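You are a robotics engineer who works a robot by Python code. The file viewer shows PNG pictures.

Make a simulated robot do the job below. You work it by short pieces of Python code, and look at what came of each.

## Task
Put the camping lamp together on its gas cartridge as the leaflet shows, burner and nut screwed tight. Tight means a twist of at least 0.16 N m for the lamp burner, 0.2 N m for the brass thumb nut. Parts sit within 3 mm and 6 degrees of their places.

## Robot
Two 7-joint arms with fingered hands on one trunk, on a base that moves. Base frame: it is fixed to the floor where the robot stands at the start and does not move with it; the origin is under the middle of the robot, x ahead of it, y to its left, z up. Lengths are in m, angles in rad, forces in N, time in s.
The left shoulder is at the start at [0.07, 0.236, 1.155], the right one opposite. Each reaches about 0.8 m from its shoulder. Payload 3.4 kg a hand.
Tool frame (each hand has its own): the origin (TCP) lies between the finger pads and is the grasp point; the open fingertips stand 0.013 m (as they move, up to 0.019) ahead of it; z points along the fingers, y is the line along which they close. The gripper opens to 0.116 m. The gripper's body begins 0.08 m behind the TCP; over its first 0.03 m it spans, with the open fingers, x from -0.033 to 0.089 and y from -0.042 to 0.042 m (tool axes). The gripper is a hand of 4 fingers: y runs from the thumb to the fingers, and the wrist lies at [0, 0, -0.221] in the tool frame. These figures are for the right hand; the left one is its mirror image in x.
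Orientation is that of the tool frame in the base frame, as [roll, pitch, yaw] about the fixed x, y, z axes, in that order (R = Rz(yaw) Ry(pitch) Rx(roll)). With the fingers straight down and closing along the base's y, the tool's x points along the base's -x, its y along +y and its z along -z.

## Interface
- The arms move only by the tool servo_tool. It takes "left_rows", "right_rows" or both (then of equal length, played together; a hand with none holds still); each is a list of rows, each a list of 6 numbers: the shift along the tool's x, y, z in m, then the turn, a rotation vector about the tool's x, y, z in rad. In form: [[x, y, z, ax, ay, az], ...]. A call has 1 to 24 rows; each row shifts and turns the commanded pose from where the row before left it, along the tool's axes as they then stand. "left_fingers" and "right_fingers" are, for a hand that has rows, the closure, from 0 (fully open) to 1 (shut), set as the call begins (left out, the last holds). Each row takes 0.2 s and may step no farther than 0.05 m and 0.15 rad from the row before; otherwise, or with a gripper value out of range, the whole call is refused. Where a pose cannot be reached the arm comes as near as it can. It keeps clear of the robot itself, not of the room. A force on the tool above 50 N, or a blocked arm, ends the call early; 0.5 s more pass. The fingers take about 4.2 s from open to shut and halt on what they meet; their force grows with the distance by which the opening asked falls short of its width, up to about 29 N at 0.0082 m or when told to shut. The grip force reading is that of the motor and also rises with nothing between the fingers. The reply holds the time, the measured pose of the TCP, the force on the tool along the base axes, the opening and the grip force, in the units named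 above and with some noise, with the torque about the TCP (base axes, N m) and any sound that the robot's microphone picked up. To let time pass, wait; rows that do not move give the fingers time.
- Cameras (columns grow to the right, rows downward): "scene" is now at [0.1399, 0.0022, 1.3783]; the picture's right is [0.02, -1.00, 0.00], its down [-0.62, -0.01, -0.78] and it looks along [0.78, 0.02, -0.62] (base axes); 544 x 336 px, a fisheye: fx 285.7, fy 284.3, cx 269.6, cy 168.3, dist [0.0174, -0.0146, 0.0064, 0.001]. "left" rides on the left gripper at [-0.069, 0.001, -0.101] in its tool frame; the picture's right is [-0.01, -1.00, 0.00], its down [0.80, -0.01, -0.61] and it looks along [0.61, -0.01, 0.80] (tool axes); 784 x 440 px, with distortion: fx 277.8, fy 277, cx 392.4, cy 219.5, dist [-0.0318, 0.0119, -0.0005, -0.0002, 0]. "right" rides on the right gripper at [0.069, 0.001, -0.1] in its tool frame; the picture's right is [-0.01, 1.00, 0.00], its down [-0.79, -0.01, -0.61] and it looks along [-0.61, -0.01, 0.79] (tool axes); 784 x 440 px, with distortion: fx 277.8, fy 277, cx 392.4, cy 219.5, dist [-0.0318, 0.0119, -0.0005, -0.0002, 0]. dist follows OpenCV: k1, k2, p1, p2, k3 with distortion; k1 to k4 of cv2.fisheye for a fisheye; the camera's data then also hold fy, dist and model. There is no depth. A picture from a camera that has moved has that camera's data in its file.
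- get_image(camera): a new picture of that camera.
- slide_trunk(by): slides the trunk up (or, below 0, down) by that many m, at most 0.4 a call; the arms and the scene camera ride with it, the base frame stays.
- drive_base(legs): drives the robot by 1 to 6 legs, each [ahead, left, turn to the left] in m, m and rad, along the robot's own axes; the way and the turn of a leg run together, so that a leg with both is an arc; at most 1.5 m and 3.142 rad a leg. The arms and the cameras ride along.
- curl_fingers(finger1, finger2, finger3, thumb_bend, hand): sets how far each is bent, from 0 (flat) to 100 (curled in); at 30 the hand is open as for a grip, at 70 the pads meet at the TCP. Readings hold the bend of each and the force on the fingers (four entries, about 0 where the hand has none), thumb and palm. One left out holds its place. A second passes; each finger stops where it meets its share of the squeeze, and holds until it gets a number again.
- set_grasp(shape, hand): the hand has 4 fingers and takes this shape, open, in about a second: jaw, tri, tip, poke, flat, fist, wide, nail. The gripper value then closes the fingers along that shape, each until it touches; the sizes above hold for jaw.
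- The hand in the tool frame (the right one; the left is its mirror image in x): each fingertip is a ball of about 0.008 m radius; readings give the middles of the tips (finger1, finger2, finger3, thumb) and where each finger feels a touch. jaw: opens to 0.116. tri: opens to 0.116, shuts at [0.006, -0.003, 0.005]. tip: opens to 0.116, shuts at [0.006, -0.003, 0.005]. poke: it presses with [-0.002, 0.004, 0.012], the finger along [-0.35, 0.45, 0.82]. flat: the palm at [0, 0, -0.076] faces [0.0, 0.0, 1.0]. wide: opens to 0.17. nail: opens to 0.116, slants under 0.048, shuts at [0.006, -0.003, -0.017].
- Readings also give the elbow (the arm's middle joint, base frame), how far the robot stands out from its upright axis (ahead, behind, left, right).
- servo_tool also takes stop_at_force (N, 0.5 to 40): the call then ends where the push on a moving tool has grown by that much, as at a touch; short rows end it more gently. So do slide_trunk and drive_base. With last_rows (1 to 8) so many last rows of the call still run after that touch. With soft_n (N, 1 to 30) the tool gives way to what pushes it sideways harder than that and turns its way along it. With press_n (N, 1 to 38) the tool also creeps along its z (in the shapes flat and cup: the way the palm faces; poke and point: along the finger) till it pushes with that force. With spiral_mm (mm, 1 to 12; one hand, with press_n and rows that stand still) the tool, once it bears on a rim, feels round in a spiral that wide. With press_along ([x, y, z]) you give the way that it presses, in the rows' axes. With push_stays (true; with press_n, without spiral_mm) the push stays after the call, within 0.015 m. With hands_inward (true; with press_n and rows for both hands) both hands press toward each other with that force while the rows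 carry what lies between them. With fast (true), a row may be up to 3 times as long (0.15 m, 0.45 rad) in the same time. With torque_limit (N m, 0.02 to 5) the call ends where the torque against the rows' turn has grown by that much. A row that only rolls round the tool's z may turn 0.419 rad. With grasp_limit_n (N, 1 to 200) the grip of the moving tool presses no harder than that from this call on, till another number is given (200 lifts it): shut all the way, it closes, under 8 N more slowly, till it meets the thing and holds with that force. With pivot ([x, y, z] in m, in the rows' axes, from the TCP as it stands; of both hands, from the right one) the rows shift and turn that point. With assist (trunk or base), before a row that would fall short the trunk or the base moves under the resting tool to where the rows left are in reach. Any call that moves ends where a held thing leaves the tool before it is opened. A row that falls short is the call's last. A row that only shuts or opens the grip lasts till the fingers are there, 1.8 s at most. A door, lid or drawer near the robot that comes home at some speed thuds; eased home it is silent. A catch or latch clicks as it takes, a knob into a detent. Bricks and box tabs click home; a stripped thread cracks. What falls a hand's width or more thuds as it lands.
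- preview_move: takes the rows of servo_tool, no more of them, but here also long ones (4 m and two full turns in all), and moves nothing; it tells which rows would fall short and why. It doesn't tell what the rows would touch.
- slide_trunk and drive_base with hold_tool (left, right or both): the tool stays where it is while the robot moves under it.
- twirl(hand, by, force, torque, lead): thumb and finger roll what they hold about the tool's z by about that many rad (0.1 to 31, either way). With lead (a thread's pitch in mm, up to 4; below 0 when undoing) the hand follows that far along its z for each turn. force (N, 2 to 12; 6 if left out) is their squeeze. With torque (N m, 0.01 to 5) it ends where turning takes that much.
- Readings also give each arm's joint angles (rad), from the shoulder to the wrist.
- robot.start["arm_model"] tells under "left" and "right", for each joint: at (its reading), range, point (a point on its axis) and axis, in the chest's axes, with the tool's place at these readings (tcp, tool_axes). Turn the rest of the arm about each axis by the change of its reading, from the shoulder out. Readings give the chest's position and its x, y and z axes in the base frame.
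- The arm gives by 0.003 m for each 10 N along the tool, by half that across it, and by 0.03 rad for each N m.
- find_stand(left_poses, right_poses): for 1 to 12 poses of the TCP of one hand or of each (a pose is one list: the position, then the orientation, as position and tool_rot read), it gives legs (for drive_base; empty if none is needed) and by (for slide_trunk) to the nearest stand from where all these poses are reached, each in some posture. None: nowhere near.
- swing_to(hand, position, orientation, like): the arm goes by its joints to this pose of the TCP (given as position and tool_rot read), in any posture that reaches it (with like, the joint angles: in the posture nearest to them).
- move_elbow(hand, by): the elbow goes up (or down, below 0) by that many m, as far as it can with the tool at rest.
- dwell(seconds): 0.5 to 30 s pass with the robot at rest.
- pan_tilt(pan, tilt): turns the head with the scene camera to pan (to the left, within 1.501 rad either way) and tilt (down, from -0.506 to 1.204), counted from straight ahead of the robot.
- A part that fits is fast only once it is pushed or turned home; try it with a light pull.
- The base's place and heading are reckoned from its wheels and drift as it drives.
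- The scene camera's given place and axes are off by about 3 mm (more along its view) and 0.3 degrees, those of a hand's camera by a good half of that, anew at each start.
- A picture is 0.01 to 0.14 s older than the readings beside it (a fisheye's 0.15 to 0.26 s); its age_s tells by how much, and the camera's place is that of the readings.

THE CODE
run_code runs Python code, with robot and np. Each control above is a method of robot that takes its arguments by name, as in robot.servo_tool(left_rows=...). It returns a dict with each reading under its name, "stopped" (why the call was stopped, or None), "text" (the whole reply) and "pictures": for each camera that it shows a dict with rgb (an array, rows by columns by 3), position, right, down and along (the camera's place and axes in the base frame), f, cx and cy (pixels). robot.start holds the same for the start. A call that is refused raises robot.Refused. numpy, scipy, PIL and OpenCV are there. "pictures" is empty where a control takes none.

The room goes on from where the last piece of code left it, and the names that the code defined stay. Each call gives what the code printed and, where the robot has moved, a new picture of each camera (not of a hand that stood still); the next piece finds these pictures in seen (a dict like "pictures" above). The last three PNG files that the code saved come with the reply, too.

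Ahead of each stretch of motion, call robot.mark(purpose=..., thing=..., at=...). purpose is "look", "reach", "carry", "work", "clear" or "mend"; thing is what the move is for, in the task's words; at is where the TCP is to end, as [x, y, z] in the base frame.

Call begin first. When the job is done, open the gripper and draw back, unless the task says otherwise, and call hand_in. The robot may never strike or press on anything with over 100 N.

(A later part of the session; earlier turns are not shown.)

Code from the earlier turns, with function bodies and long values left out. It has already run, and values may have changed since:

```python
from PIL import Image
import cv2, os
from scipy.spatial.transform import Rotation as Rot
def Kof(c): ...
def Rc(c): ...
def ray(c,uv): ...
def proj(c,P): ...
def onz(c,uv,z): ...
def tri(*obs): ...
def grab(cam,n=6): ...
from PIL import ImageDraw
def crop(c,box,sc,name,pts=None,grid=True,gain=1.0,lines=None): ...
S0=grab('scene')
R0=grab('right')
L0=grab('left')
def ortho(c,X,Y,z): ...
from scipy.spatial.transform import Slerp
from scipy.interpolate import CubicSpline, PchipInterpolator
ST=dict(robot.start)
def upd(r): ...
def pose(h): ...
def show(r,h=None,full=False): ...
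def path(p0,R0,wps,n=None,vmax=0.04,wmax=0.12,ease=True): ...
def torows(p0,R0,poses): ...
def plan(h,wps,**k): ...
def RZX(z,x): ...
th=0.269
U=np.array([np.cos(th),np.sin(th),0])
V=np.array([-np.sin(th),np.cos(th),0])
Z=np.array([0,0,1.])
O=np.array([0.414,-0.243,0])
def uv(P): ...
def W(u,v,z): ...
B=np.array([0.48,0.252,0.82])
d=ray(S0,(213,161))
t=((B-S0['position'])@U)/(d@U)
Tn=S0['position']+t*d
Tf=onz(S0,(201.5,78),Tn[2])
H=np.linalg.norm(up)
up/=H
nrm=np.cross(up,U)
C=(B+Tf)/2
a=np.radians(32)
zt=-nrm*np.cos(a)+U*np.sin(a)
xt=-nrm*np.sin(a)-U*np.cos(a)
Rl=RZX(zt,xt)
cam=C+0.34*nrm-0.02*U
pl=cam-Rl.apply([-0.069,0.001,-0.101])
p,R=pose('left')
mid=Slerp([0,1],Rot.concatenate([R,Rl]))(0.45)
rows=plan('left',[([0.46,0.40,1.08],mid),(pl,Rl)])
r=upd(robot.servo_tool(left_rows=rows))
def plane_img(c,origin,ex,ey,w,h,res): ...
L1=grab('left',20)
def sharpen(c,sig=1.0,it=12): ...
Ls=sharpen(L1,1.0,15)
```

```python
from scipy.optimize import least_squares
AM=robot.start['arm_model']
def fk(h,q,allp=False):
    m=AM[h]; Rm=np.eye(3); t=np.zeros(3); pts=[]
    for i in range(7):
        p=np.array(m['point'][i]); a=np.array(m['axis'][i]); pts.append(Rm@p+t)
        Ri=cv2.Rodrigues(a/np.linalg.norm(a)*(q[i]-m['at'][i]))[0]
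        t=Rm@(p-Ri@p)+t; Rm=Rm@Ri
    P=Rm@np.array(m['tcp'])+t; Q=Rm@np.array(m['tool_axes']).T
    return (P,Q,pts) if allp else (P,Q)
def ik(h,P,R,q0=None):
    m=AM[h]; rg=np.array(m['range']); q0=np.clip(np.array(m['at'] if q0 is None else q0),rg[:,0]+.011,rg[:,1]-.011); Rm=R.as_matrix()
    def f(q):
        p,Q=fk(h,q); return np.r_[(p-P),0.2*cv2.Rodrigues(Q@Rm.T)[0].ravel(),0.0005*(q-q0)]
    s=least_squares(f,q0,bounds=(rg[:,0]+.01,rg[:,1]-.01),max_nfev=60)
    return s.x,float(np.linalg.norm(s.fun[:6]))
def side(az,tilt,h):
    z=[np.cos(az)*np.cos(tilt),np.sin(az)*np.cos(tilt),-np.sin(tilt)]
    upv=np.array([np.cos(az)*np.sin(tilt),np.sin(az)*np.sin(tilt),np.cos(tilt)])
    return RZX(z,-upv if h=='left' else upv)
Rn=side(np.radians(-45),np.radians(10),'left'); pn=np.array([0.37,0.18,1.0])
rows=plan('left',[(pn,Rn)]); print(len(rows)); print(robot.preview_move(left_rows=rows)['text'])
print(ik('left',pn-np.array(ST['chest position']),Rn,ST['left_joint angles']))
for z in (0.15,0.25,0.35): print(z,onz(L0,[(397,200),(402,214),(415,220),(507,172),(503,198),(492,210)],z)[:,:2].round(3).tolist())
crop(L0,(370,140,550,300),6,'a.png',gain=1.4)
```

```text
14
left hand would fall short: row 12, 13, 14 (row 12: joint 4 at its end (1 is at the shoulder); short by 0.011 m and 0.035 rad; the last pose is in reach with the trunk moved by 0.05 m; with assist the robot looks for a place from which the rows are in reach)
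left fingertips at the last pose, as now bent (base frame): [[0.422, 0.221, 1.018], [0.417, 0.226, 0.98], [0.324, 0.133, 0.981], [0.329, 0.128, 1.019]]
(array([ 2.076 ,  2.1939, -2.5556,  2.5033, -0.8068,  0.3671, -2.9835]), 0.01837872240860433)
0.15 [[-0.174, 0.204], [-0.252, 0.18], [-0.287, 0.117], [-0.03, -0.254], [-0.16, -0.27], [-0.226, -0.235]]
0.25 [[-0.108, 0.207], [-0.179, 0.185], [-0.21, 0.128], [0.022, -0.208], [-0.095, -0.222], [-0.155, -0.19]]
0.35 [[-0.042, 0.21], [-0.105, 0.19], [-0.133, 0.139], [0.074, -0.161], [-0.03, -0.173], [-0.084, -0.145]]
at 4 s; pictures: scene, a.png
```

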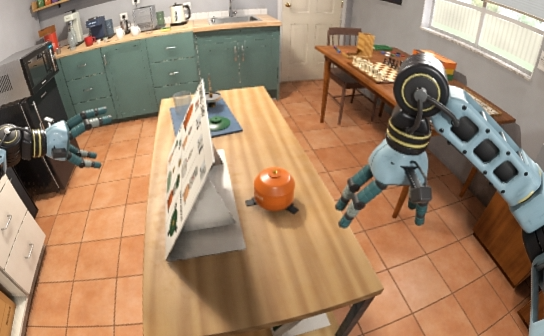

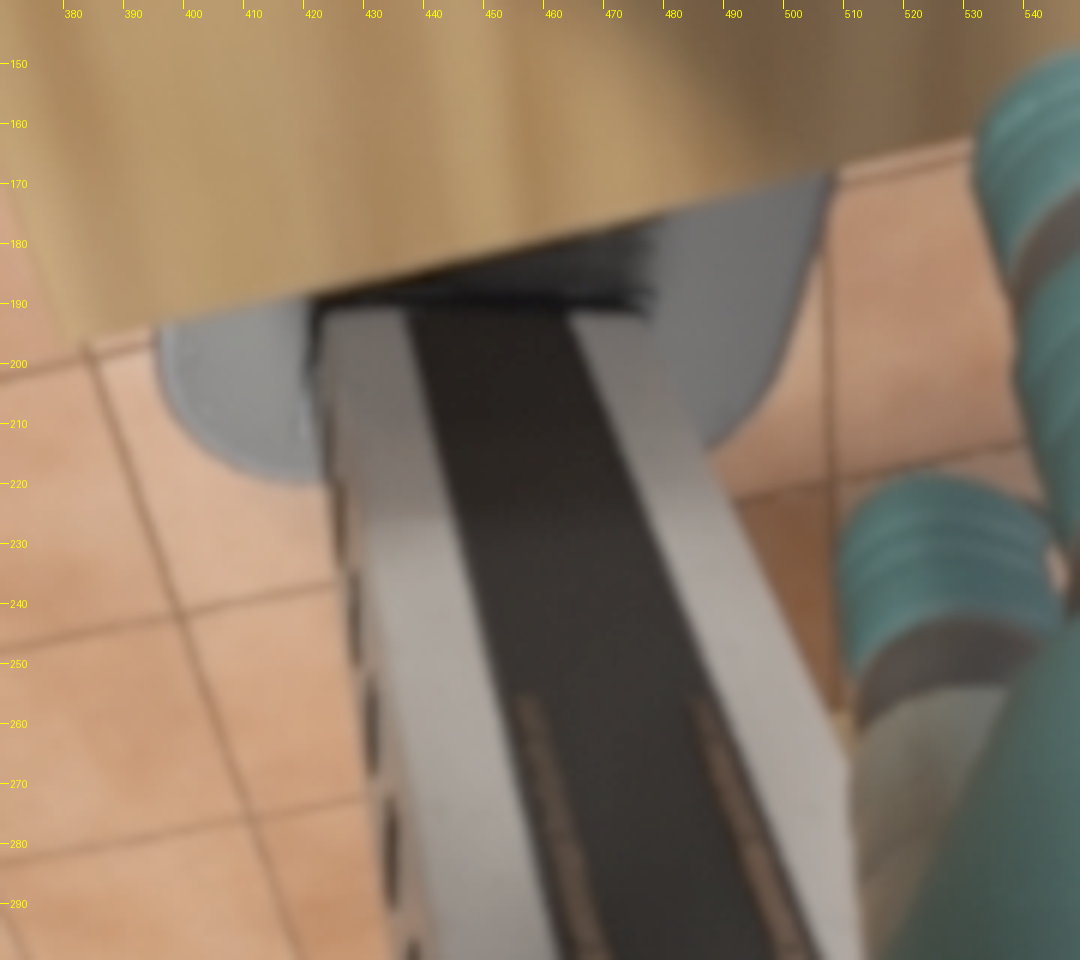

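```python
ch=np.array(ST['chest position'])
for az in (-30,-45,-60):
  for tilt in (0,10,25):
    Rg=side(np.radians(az),np.radians(tilt),'left')
    q,e=ik('left',np.array([0.5,0,0.86])-ch,Rg,ST['left_joint angles']); print(az,tilt,q,round(e,4),fk('left',q,True)[2][3]+ch)
for pn,az,tl in (([0.38,0.12,0.98],-45,20),([0.38,0.16,0.99],-50,35),([0.38,0.18,1.0],-60,30)):
    Rn=side(np.radians(az),np.radians(tl),'left')
    rows=plan('left',[(pn,Rn)]); print(uv(pn),robot.preview_move(left_rows=rows)['text'],ik('left',pn-ch,Rn,ST['left_joint angles']))
```

```text
-30 0 [ 0.6437  0.6505 -1.5361  1.8246 -1.1554 -0.8154 -2.7346] 0.0 [0.2133 0.3795 0.9684]
-30 10 [ 0.9062  0.6783 -1.7427  1.9413 -0.7541 -0.8869 -2.8803] 0.0 [0.2499 0.3863 1.0097]
-30 25 [ 1.3824  0.5922 -2.0751  2.0364 -0.2151 -0.953  -2.8791] 0.0 [0.3052 0.3685 1.0973]
-45 0 [ 0.6814  0.7454 -1.4971  1.7737 -1.519  -0.5081 -2.3289] 0.0 [0.2119 0.4011 0.9859]
-45 10 [ 0.9456  0.7861 -1.7203  1.8908 -0.9888 -0.5069 -2.6612] 0.0 [0.2418 0.4101 1.0275]
-45 25 [ 0.3826  0.6536 -0.9287  1.9884 -2.7831  0.5614 -1.1981] 0.0 [0.1737 0.3847 0.9476]
-60 0 [ 1.0041  0.7501 -1.8116  1.6377 -2.0099 -0.5581 -1.6454] 0.0 [0.2524 0.4027 1.0325]
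-60 10 [ 0.378   0.6891 -0.9189  1.757  -1.1488  0.2437 -2.8794] 0.0 [0.1709 0.393  0.9524]
-60 25 [ 0.7726  0.808  -1.2813  1.8641 -2.0789  0.2974 -1.669 ] 0.0 [0.223  0.4154 1.0119]
[0.0637 0.359  0.98  ] left hand would fall short: row 11, 12, 13 (row 11: joint 4 at its end (1 is at the shoulder); short by 0.036 m and 0.122 rad; the last pose is in reach with the trunk moved by 0.1 m; with assist the robot looks for a place from which the rows are in reach)
left fingertips at the last pose, as now bent (base frame): [[0.434, 0.159, 0.996], [0.425, 0.168, 0.96], [0.331, 0.075, 0.961], [0.341, 0.066, 0.997]] (array([-0.4816,  1.8489, -0.1385,  2.5033, -1.3129, -0.3236, -2.0922]), 0.03288958353798841)
[0.0743 0.3975 0.99  ] left hand would fall short: row 12, 13, 14 (row 12: joint 4 at its end (1 is at the shoulder); short by 0.005 m and 0.017 rad; the last pose is in reach with the trunk moved by 0.1 m; with assist the robot looks for a place from which the rows are in reach)
left fingertips at the last pose, as now bent (base frame): [[0.44, 0.192, 1.003], [0.425, 0.208, 0.971], [0.324, 0.123, 0.972], [0.338, 0.107, 1.003]] (array([ 1.5816,  1.7075, -1.7585,  2.5033, -1.4435,  0.5343, -1.8441]), 0.021762910069321132)
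[0.0796 0.4168 1.    ] every row is in reach
left fingertips at the last pose, as now bent (base frame): [[0.443, 0.202, 1.014], [0.434, 0.218, 0.981], [0.32, 0.152, 0.982], [0.329, 0.136, 1.015]] (array([ 1.3477,  1.8216, -1.5582,  2.4783, -0.9679,  0.5034, -2.431 ]), 4.65746409500596e-06)
at 4 s; pictures: scene
```

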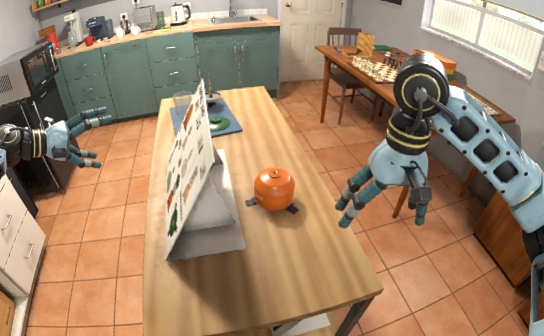

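```python
pn=np.array([0.38,0.18,1.01]); Rn=side(np.radians(-65),np.radians(30),'left')
rows=plan('left',[(pn,Rn)]); t=robot.preview_move(left_rows=rows)['text']; print(t)
assert t.startswith('every')
robot.mark(purpose="clear",thing="leaflet",at=pn.tolist())
r=upd(robot.servo_tool(left_rows=rows)); show(r,full=True)
xs=np.arange(0.8,-1.2,-0.003); ys=np.arange(0.5,-2,-0.003); X,Y=np.meshgrid(xs,ys,indexing='ij')
im=Image.fromarray(ortho(L0,X,Y,0.0)); d=ImageDraw.Draw(im)
for x in np.arange(-1,0.8,0.5): d.line([0,(0.8-x)/.003,1000,(0.8-x)/.003],fill=(255,255,0)); d.text((2,(.8-x)/.003),'x%.1f'%x)
for y in np.arange(-1.5,.5,0.5): d.line([(.5-y)/.003,0,(.5-y)/.003,1000],fill=(255,255,0)); d.text(((.5-y)/.003,5),'y%.1f'%y)
im.save('a.png')
```

```text
every row is in reach
left fingertips at the last pose, as now bent (base frame): [[0.445, 0.196, 1.024], [0.437, 0.213, 0.991], [0.317, 0.157, 0.992], [0.325, 0.14, 1.025]]
time_s: 8.2
left_position: [0.3786, 0.1821, 1.0108]
left_tool_rot: [-3.134, 1.056, 2.015]
left_contact_force: [0.2, -0.1, 0.1]
left_wrist_torque: [0.0, -0.01, -0.02]
left_finger_gap: 0.116
left_grip_force: 0.1
left_shape: jaw
left_bend: [30.0, 30.0, 30.0, 30.0]
left_finger forces: [0.1, 0.0, 0.1, 0.0, 0.2, 0.0]
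left_fingertips: [[-0.0197, 0.0654, 0.0048], [0.0182, 0.0658, 0.0045], [0.0188, -0.066, 0.005], [-0.0187, -0.0657, 0.0043]]
left_joint angles: [1.187, 1.81, -1.354, 2.426, -0.763, 0.585, -2.613]
left_elbow: [0.0377, 0.5087, 1.1744]
right_position: [0.4398, -0.1762, 1.0455]
right_tool_rot: [3.141, -0.002, 3.14]
right_contact_force: [-1.5, 0.0, 0.4]
right_wrist_torque: [0.0, -0.03, 0.02]
right_finger_gap: 0.1158
right_grip_force: 0.1
right_shape: jaw
right_bend: [30.0, 30.0, 30.0, 30.0]
right_finger forces: [0.0, 0.0, 0.1, 0.0, 0.0, 0.0]
right_fingertips: [[0.0192, 0.0657, 0.0056], [-0.0186, 0.0663, 0.0044], [-0.0189, -0.0658, 0.0049], [0.0187, -0.0657, 0.0049]]
right_joint angles: [1.428, 0.759, -1.042, 1.869, -1.545, 2.011, 2.66]
right_elbow: [0.2834, -0.409, 1.1376]
left joints allow a turn about the tool's z of: [0.349, -6.283]
trunk travel left (down, up): [-0.661, 0.279]
robot x, y, heading: [0.0004, 0.0011, -0.005]
stands out: [0.488, 0.263, 0.575, 0.48]
chest position: [0.0025, 0.0008, 1.1555]
chest axes: [[1.0, 0.0, -0.002], [0.0, 1.0, -0.0006], [0.002, 0.0006, 1.0]]
head pan, tilt: [0.023, 0.672]
at 8 s; pictures: scene, left, a.png
```

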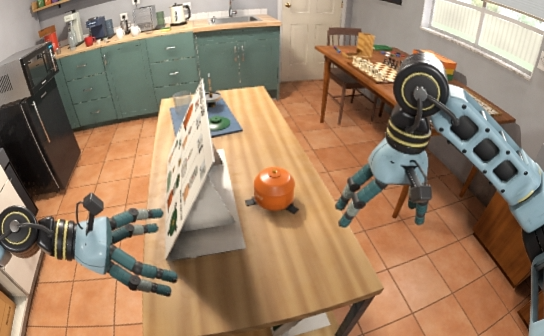

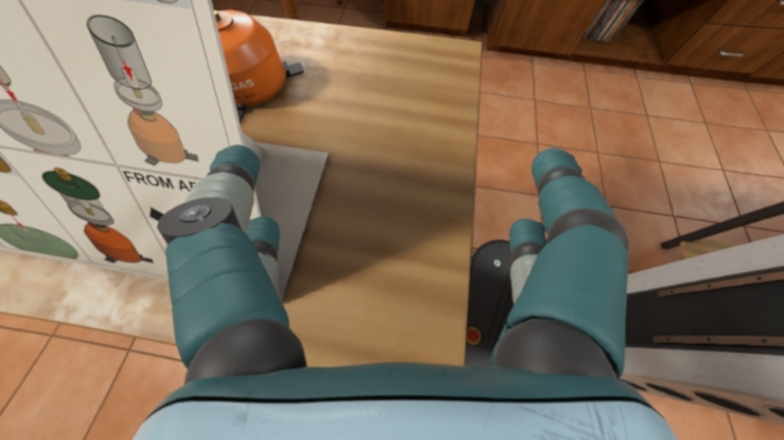

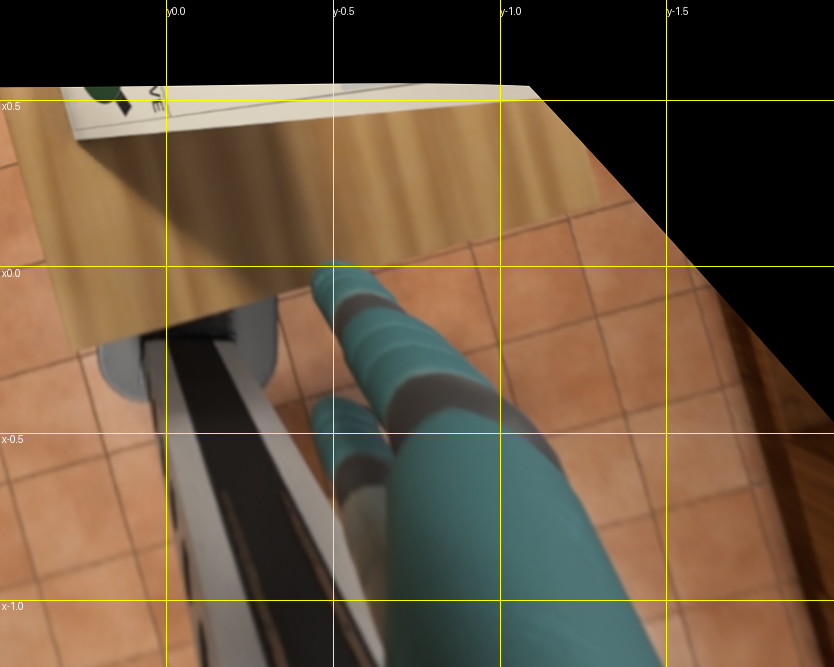

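```python
L2=grab('left',6); S2=grab('scene',6)
P=onz(L2,(663,245),0); print(P,uv(P))
print('corner',tri((S2,(382.3,289.5)),(R0,(327,61)),(L2,(481,41))))
print('stand',tri((S2,(245,247.5)),(R0,(588,158)),(L2,(328,152))))
for z in (0.15,0.25): print(z,onz(L2,[(472,256),(480,246),(492,240),(505,239)],z)[:,:2].round(3).tolist())
print([uv(x) for x in onz(L2,[(490,52),(780,85),(390,30)],0)])
crop(L2,(440,120,784,440),4,'a.png',gain=1.3)
```

```text
[-0.5639 -0.604   0.    ] [-1.0387 -0.0881  0.    ]
corner (array([ 0.4145, -0.2434,  0.8171]), [0.003, 0.0029, 0.0003])
stand (array([0.5228, 0.0673, 0.8286]), [0.005, 0.003, 0.0021])
0.15 [[0.203, -0.142], [0.188, -0.19], [0.155, -0.232], [0.112, -0.257]]
0.25 [[0.219, -0.103], [0.206, -0.147], [0.176, -0.184], [0.137, -0.206]]
[array([-0.2505, -1.1878,  0.    ]), array([-1.9007, -1.2164,  0.    ]), array([ 0.377 , -1.2741,  0.    ])]
at 8 s; pictures: a.png
```

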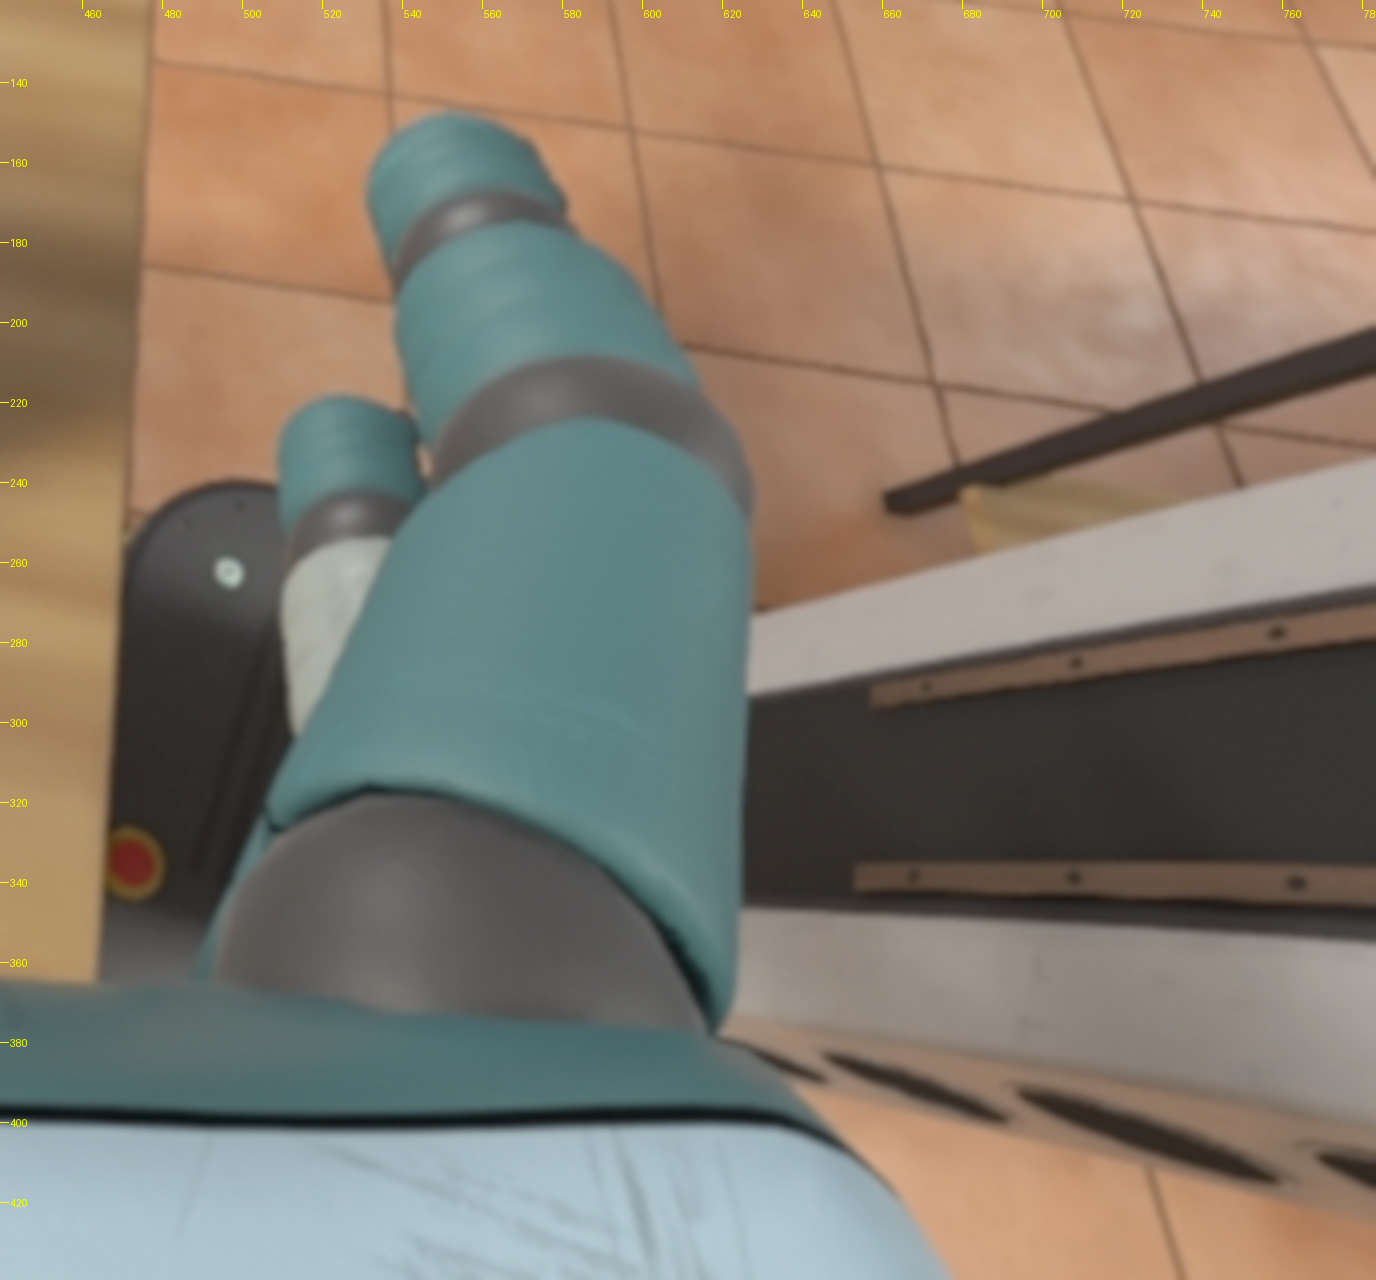

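```python
def leg(a,b):
    dth=b[2]-a[2]; d=np.array(b[:2])-np.array(a[:2]); m=a[2]+dth/2
    l=np.array([[np.cos(m),np.sin(m)],[-np.sin(m),np.cos(m)]])@d
    k=1 if abs(dth)<1e-6 else (dth/2)/np.sin(dth/2)
    return [float(l[0]*k),float(l[1]*k),float(dth)]
def stand(u,v,hd): p=W(u,v,0); return [p[0],p[1],th+np.radians(hd)]
S=[ST['robot x, y, heading'],stand(-0.39,0,0),stand(0,-0.39,90),stand(0.52,-0.37,103)]
legs=[leg(S[i],S[i+1]) for i in range(3)]; print(legs)
robot.mark(purpose="reach",thing="lamp burner",at=W(0.6,0.1,1.046).tolist())
r=upd(robot.drive_base(legs=legs)); show(r); print(r['robot x, y, heading'],S[-1])
r=upd(robot.pan_tilt(pan=-0.42,tilt=0.72)); print(r['stopped'])
S3=grab('scene',8); crop(S3,(0,0,544,336),3,'a.png')
```

```text
[[-0.008498089789987074, -0.3507725449756823, 0.274], [-5.023578638805323e-17, -0.6126105674500097, 1.5707963267948966], [-0.039078002998382655, -0.520036196722259, 0.22689280275926293]]
t 17.4 stopped None
  left {'position': [0.664, -0.2074, 1.0107], 'tool_rot': [-3.134, 1.052, -2.156], 'contact_force': [0.3, 0.6, 0.0], 'wrist_torque': [-0.02, -0.01, 0.02], 'finger_gap': 0.116, 'grip_force': 0.1, 'finger forces': [0.0, 0.0, 0.0, 0.0, 0.0, 0.0], 'joint angles': [1.185, 1.808, -1.349, 2.424, -0.771, 0.588, -2.602]}
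  right {'position': [0.9381, 0.0298, 1.045], 'tool_rot': [-3.141, -0.001, -1.028], 'contact_force': [-0.2, -0.4, -0.3], 'wrist_torque': [0.01, 0.0, -0.01], 'finger_gap': 0.1158, 'grip_force': 0.1, 'finger forces': [0.0, 0.0, 0.0, 0.0, 0.1, 0.0], 'joint angles': [1.428, 0.759, -1.042, 1.869, -1.545, 2.012, 2.66]}
[1.0141, -0.4363, 2.11] [np.float64(1.0136333029111453), np.float64(-0.4614946270274639), np.float64(2.0666891295541596)]
None
at 19 s; pictures: scene, right, left, a.png
```

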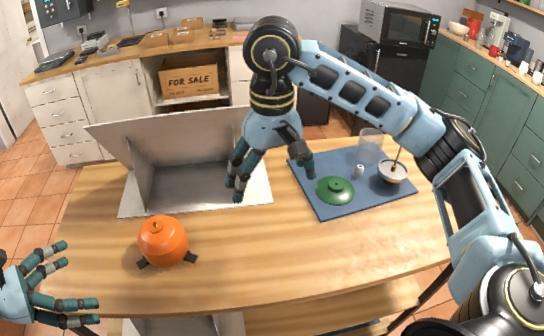

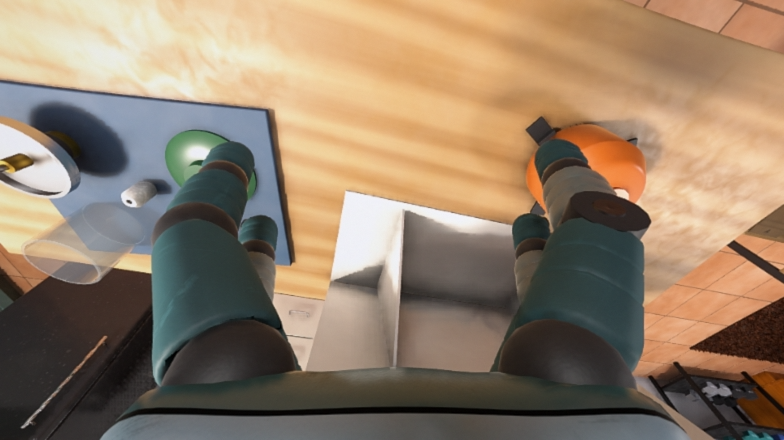

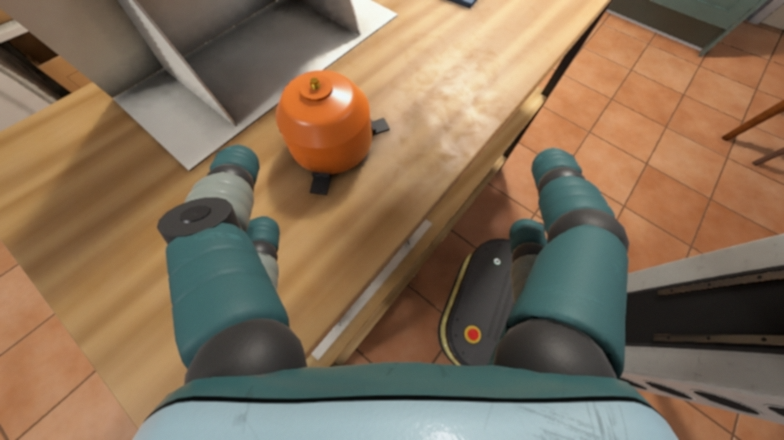

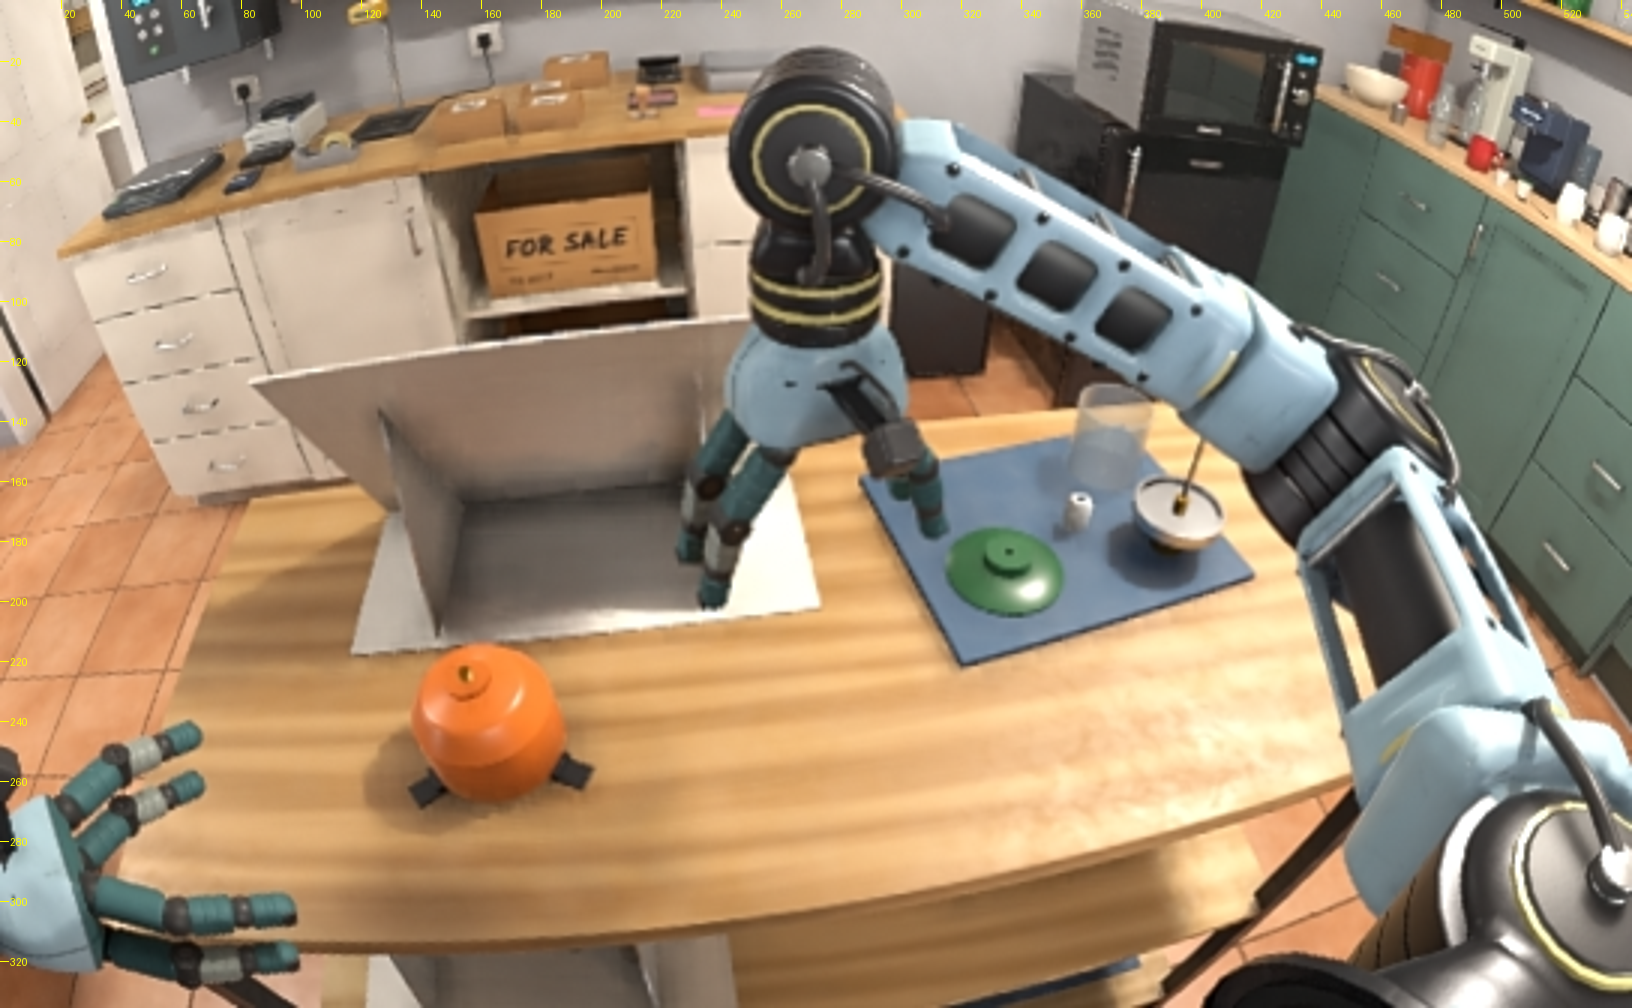

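```python
R3=grab('right',8); L3=grab('left',8)
crop(S3,(280,120,425,230),10,'a.png')
crop(R3,(0,70,310,300),5,'b.png')
crop(L3,(260,55,410,205),8,'c.png')
```

```text
at 19 s; pictures: a.png, b.png, c.png
```

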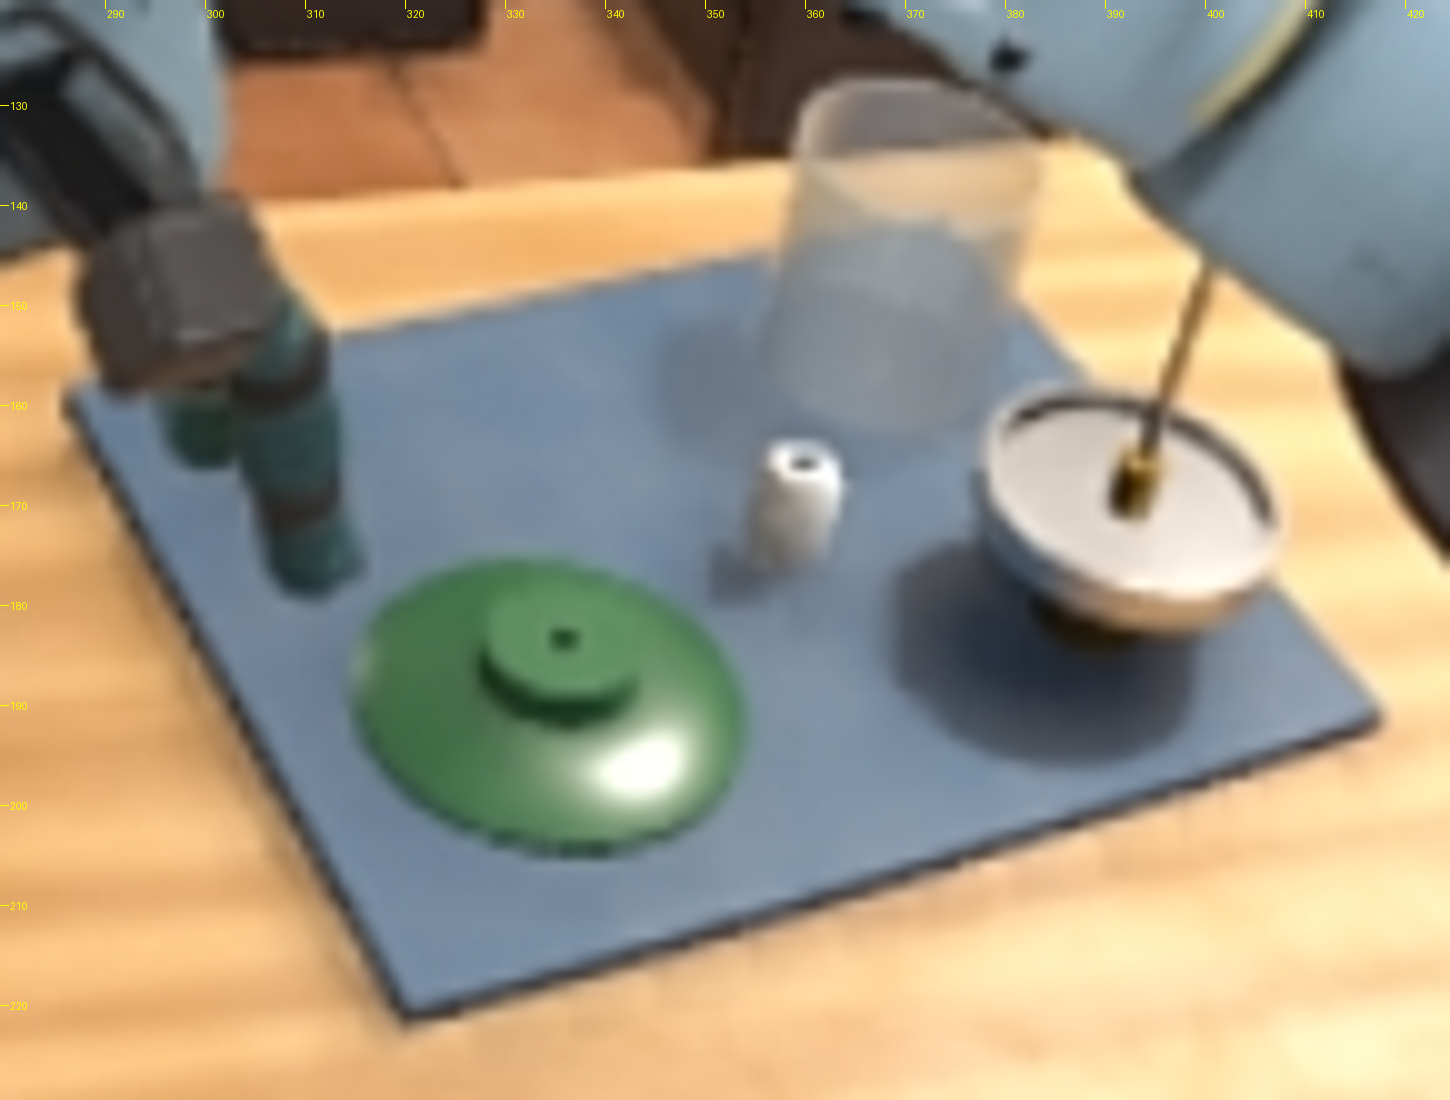

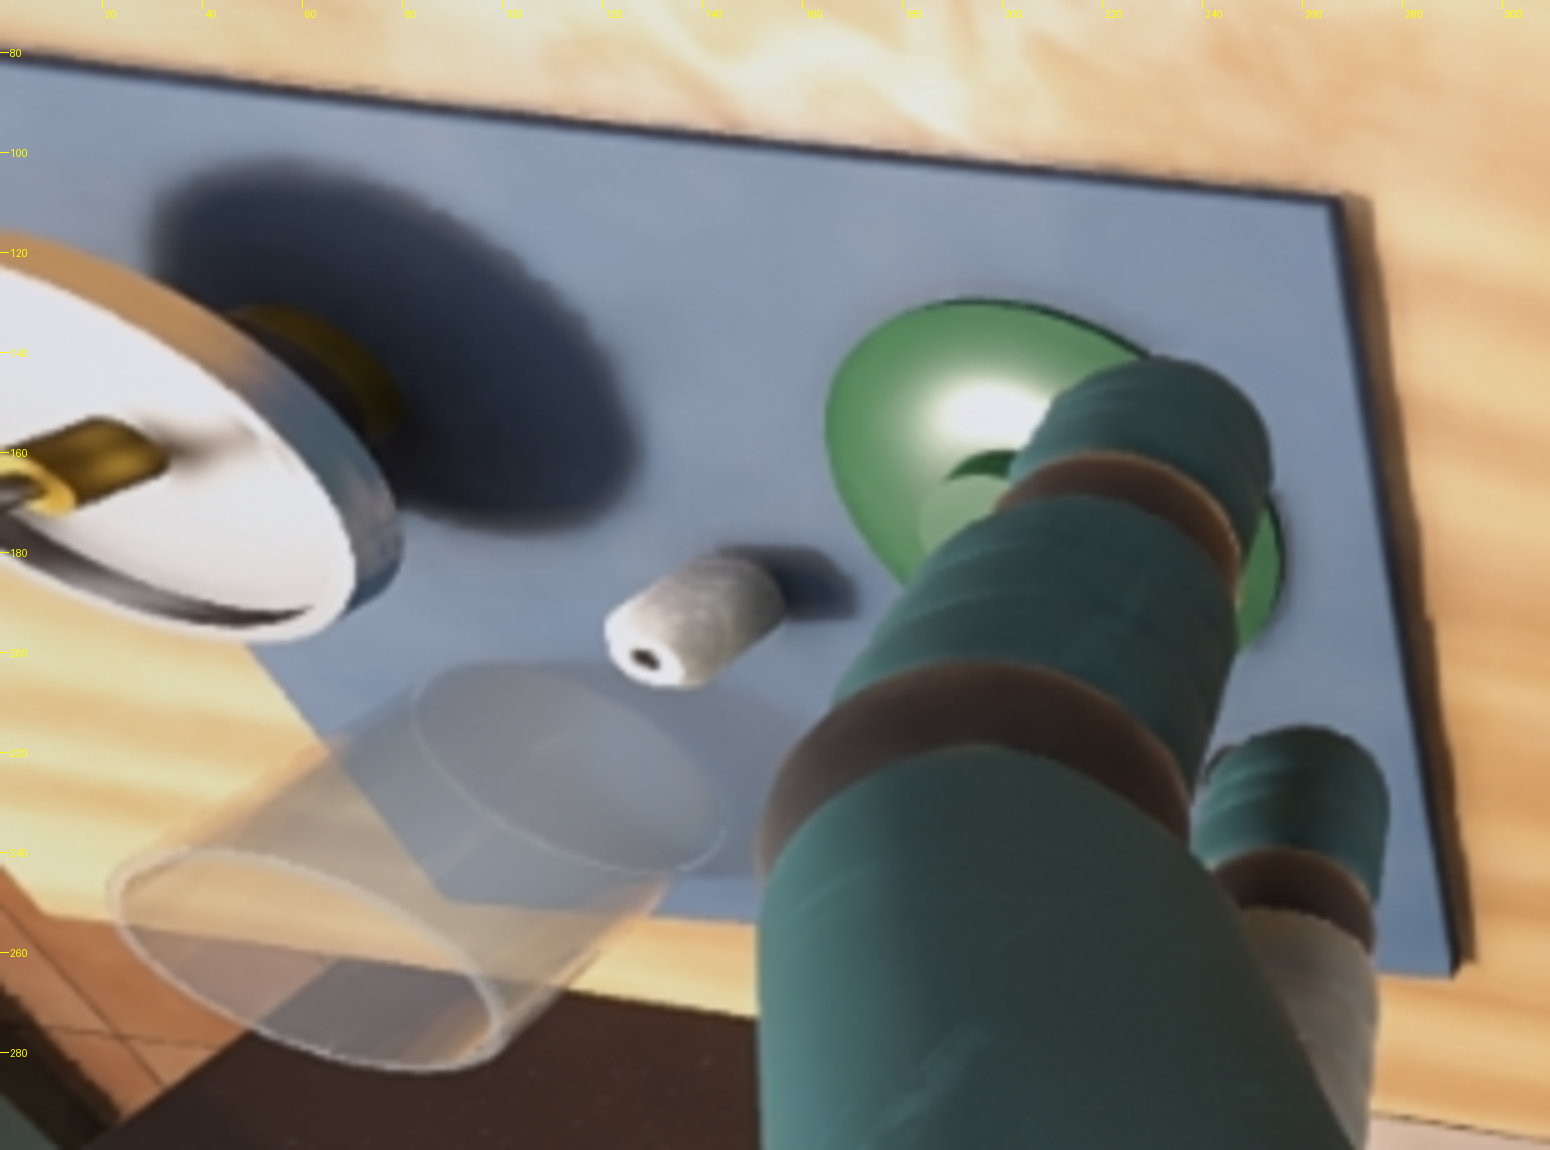

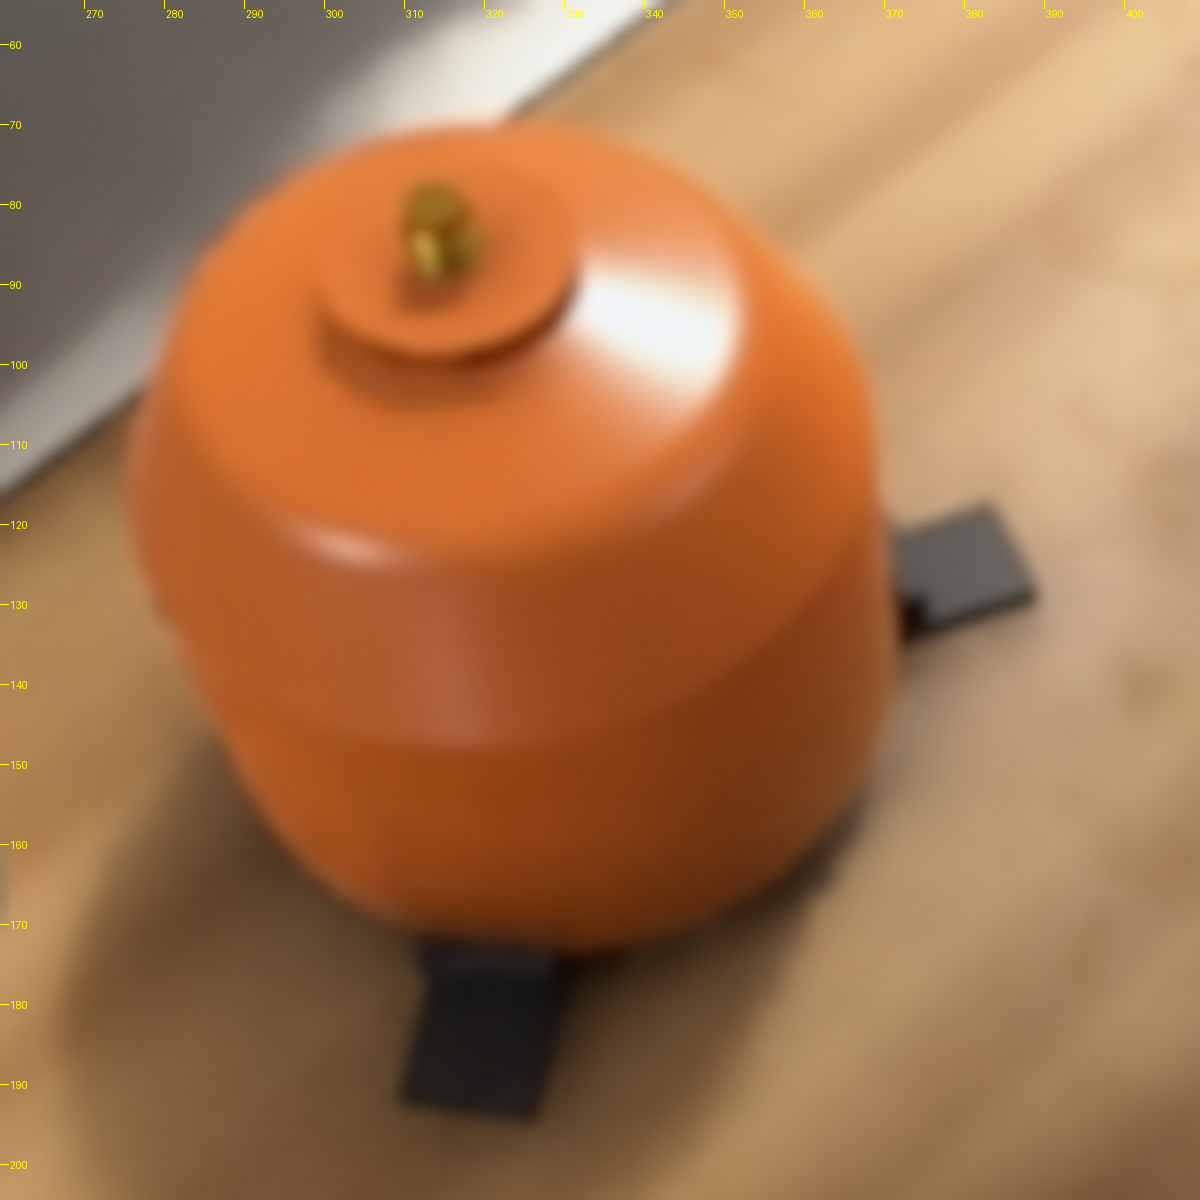

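```python
def T(n,*o):
    P,e=tri(*o); print(n,P,uv(P),e); return P
T('matNL',(S3,(319.8,220.5)),(R3,(265,110.5)))
T('matFL',(S3,(286,158.5)),(R3,(289.5,264)))
T('mantle top',(S3,(359.8,165.6)),(R3,(128.6,200.8)))
T('tube top',(S3,(393.8,165)),(R3,(5,166.5)))
T('tube bot',(S3,(392.3,170)),(R3,(24,158)))
T('valve top',(S3,(154.3,223)),(L3,(313.8,80)))
T('stand',(S3,(272.5,201.5)),(L3,(397,14)),(R3,(345.5,191)))
T('foot',(S3,(197,256)),(L3,(383,117)),(R3,(526,130)))
def circ(c,pts,z):
    P=onz(c,pts,z)[:,:2]; A=np.c_[2*P,np.ones(len(P))]; s=np.linalg.lstsq(A,(P**2).sum(1),rcond=None)[0]
    rr=np.sqrt(s[2]+s[0]**2+s[1]**2); return np.array([s[0],s[1],z]),round(float(rr),4),round(float(np.std(np.linalg.norm(P-s[:2],axis=1))),4)
print('edge',[uv(x) for x in onz(S3,[(110,313),(240,311),(350,290),(445,259)],0.82)])
g=circ(R3,[(82,211),(100,202),(144,233),(130,243.5),(100,234),(88,224)],0.825);print('glass bot',g,uv(g[0]))
for z in (0.90,0.91,0.92): print('glass top',circ(R3,[(21,249),(42,239),(70,245),(92,259),(101,274),(85,284),(55,279),(32,265)],z))
for z in (0.87,0.88,0.89): print('dish',circ(R3,[(0,122),(30,136),(55,156),(70,183),(52,197.5),(25,194),(0,182)],z))
g=circ(R3,[(164.5,153),(195,129),(225,138),(256,182),(180,185),(172,136)],0.827);print('hood',g,uv(g[0]))
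for z in (0.84,0.85,0.86): print(onz(S3,(335.9,183.3),z))
for z in (0.1,0.15,0.2,0.25):
    P=onz(L3,[(438,330),(445,298),(458,266),(470,251),(492,240),(445,355)],z); x,y,h=ST['robot x, y, heading']
    print(z,Rot.from_euler('z',-h).apply(P-[x,y,0])[:,:2].round(3).tolist())
print(uv([x,y,0]),np.degrees(h-th))
```

```text
matNL [1.0433 0.1074 0.8545] [0.6998 0.1705 0.8545] [0.0005, 0.0005]
matFL [0.9563 0.175  0.9749] [0.6339 0.2589 0.9749] [0.0023, 0.0023]
mantle top [1.1534 0.2898 0.8751] [0.8544 0.3171 0.8751] [0.0031, 0.0031]
tube top [1.2456 0.2795 0.8968] [0.9405 0.2827 0.8968] [0.0026, 0.0026]
tube bot [1.2454 0.2775 0.88  ] [0.9399 0.2808 0.88  ] [0.0029, 0.0029]
valve top [ 0.7001 -0.0035  0.9175] [0.3395 0.1549 0.9175] [0.0051, 0.0051]
stand [0.9263 0.1743 0.8229] [0.6048 0.2662 0.8229] [0.0063, 0.0052, 0.0014]
foot [ 0.7789 -0.0126  0.8258] [0.413  0.1252 0.8258] [0.0044, 0.0031, 0.0015]
edge [array([ 0.2163, -0.0029,  0.82  ]), array([ 0.4974, -0.0075,  0.82  ]), array([0.728 , 0.0003, 0.82  ]), array([0.9922, 0.0135, 0.82  ])]
glass bot (array([1.2035, 0.4028, 0.825 ]), 0.0401, 0.0001) [0.9327 0.4128 0.825 ]
glass top (array([1.2084, 0.4135, 0.9   ]), 0.0431, 0.0017)
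glass top (array([1.1989, 0.3955, 0.91  ]), 0.0414, 0.0016)
glass top (array([1.1893, 0.3776, 0.92  ]), 0.0397, 0.0016)
dish (array([1.2615, 0.2942, 0.87  ]), 0.0476, 0.0006)
dish (array([1.2511, 0.2825, 0.88  ]), 0.0459, 0.0006)
dish (array([1.2406, 0.2708, 0.89  ]), 0.0442, 0.0006)
hood (array([1.0888, 0.2315, 0.827 ]), 0.0556, 0.0002) [0.7766 0.2781 0.827 ]
[1.0902 0.253  0.84  ]
[1.0881 0.2424 0.85  ]
[1.086  0.2319 0.86  ]
0.1 [[0.209, 0.144], [0.226, 0.034], [0.225, -0.096], [0.204, -0.171], [0.141, -0.25], [0.158, 0.207]]
0.15 [[0.216, 0.149], [0.233, 0.044], [0.231, -0.08], [0.211, -0.151], [0.151, -0.227], [0.168, 0.208]]
0.2 [[0.223, 0.153], [0.239, 0.053], [0.238, -0.064], [0.219, -0.131], [0.162, -0.203], [0.177, 0.21]]
0.25 [[0.23, 0.157], [0.245, 0.063], [0.244, -0.048], [0.226, -0.112], [0.172, -0.18], [0.187, 0.211]]
[ 0.5272 -0.3459  0.    ] 105.48153008358454
at 19 s; pictures: none, as the robot has not moved
```

```python
def down(az):  # fingers down, tool x pointing to azimuth az (base frame)
    return RZX([0,0,-1],[np.cos(az),np.sin(az),0])
def tochest(S,tz,P,R):
    Rb=Rot.from_euler('z',S[2]); return Rb.inv().apply(np.array(P)-[S[0],S[1],tz])-[0.003,0,0],Rb.inv()*R
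rad=np.radians
for (u,v,hd,tz) in [(0.60,-0.29,115,1.23),(0.60,-0.29,122,1.23),(0.62,-0.29,128,1.24)]:
    S=stand(u,v,hd); print(u,v,hd,tz); q=ST['right_joint angles']
    for n,P,R in [('burner',W(.94,.28,.97),down(th+rad(-90))),('mantle',W(.854,.317,.86),down(th+rad(-90))),('glass',W(.933,.413,.895),down(th+rad(-90))),('nut',W(.74,.40,.835),down(th+rad(-90))),('over',W(.34,.155,1.18),down(th+rad(-60))),('on',W(.34,.155,1.06),down(th+rad(-60))),('t0',W(.34,.155,.965),side(th+rad(200),rad(45),'right')),('t1',W(.34,.155,.965),side(th+rad(120),rad(45),'right'))]:
        q,e=ik('right',*tochest(S,tz,P,R),q); print('  ',n,q.round(2),round(e,4))
    q,e=ik('left',*tochest(S,tz,W(.34,.155,.857),side(th+rad(42),rad(10),'left')),ST['left_joint angles']); print('   left',q.round(2),round(e,4))
```

```text
0.6 -0.29 115 1.23
   burner [ 1.21  1.67 -1.36  1.63 -1.55  1.42  1.98] 0.0
   mantle [ 1.08  1.31 -1.43  1.43 -1.65  1.22  2.13] 0.0
   glass [ 1.24  0.97 -1.38  0.54 -1.6   1.37  1.56] 0.0
   nut [ 1.18  0.73 -1.44  0.77 -1.68  1.27  2.04] 0.0
   over [ 1.83 -0.13 -1.34  0.8  -1.51  1.89  2.45] 0.0
   on [ 1.58 -0.03 -1.4   1.04 -1.65  1.72  2.55] 0.0
   t0 [ 1.97  0.18 -2.53  1.5   0.35  0.45  2.99] 0.0
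   t1 [ 1.11  0.22 -1.48  1.78  0.35 -1.52  2.99] 0.0
   left [ 0.18  0.25 -0.24  1.39 -1.57  1.06 -2.99] 0.0271
0.6 -0.29 122 1.23
   burner [ 1.03  1.9  -1.31  1.69 -1.43  1.3   1.93] 0.0
   mantle [ 0.78  1.52 -1.22  1.53 -1.59  1.14  2.13] 0.0
   glass [ 1.02  1.23 -1.16  0.76 -1.61  1.36  1.62] 0.0
   nut [ 1.05  0.99 -1.31  0.99 -1.71  1.27  2.11] 0.0
   over [ 1.78  0.11 -1.31  1.07 -1.52  1.92  2.6 ] 0.0
   on [ 1.53  0.19 -1.36  1.26 -1.67  1.76  2.66] 0.0
   t0 [ 2.02  0.39 -2.56  1.66  0.28  0.36  2.99] 0.0015
   t1 [ 1.02  0.36 -1.39  1.9   0.29 -1.61  2.99] 0.0
   left [ 0.3   0.19 -0.4   1.28 -1.57  1.04 -2.99] 0.0305
0.62 -0.29 128 1.24
   burner [ 1.    2.04 -1.4   1.76 -1.38  1.19  1.94] 0.0
   mantle [ 0.71  1.65 -1.28  1.59 -1.51  1.01  2.16] 0.0
   glass [ 0.87  1.42 -1.18  0.9  -1.46  1.27  1.68] 0.0
   nut [ 1.    1.14 -1.35  1.09 -1.64  1.19  2.17] 0.0
   over [ 1.76  0.23 -1.32  1.16 -1.51  1.91  2.67] 0.0
   on [ 1.53  0.31 -1.39  1.33 -1.64  1.73  2.72] 0.0
   t0 [ 1.99  0.52 -2.56  1.71  0.24  0.29  2.99] 0.005
   t1 [ 0.93  0.42 -1.32  1.91  0.23 -1.63  2.99] 0.0
   left [ 0.42  0.13 -0.5   1.13 -1.57  1.04 -2.99] 0.042
at 19 s; pictures: none, as the robot has not moved
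```

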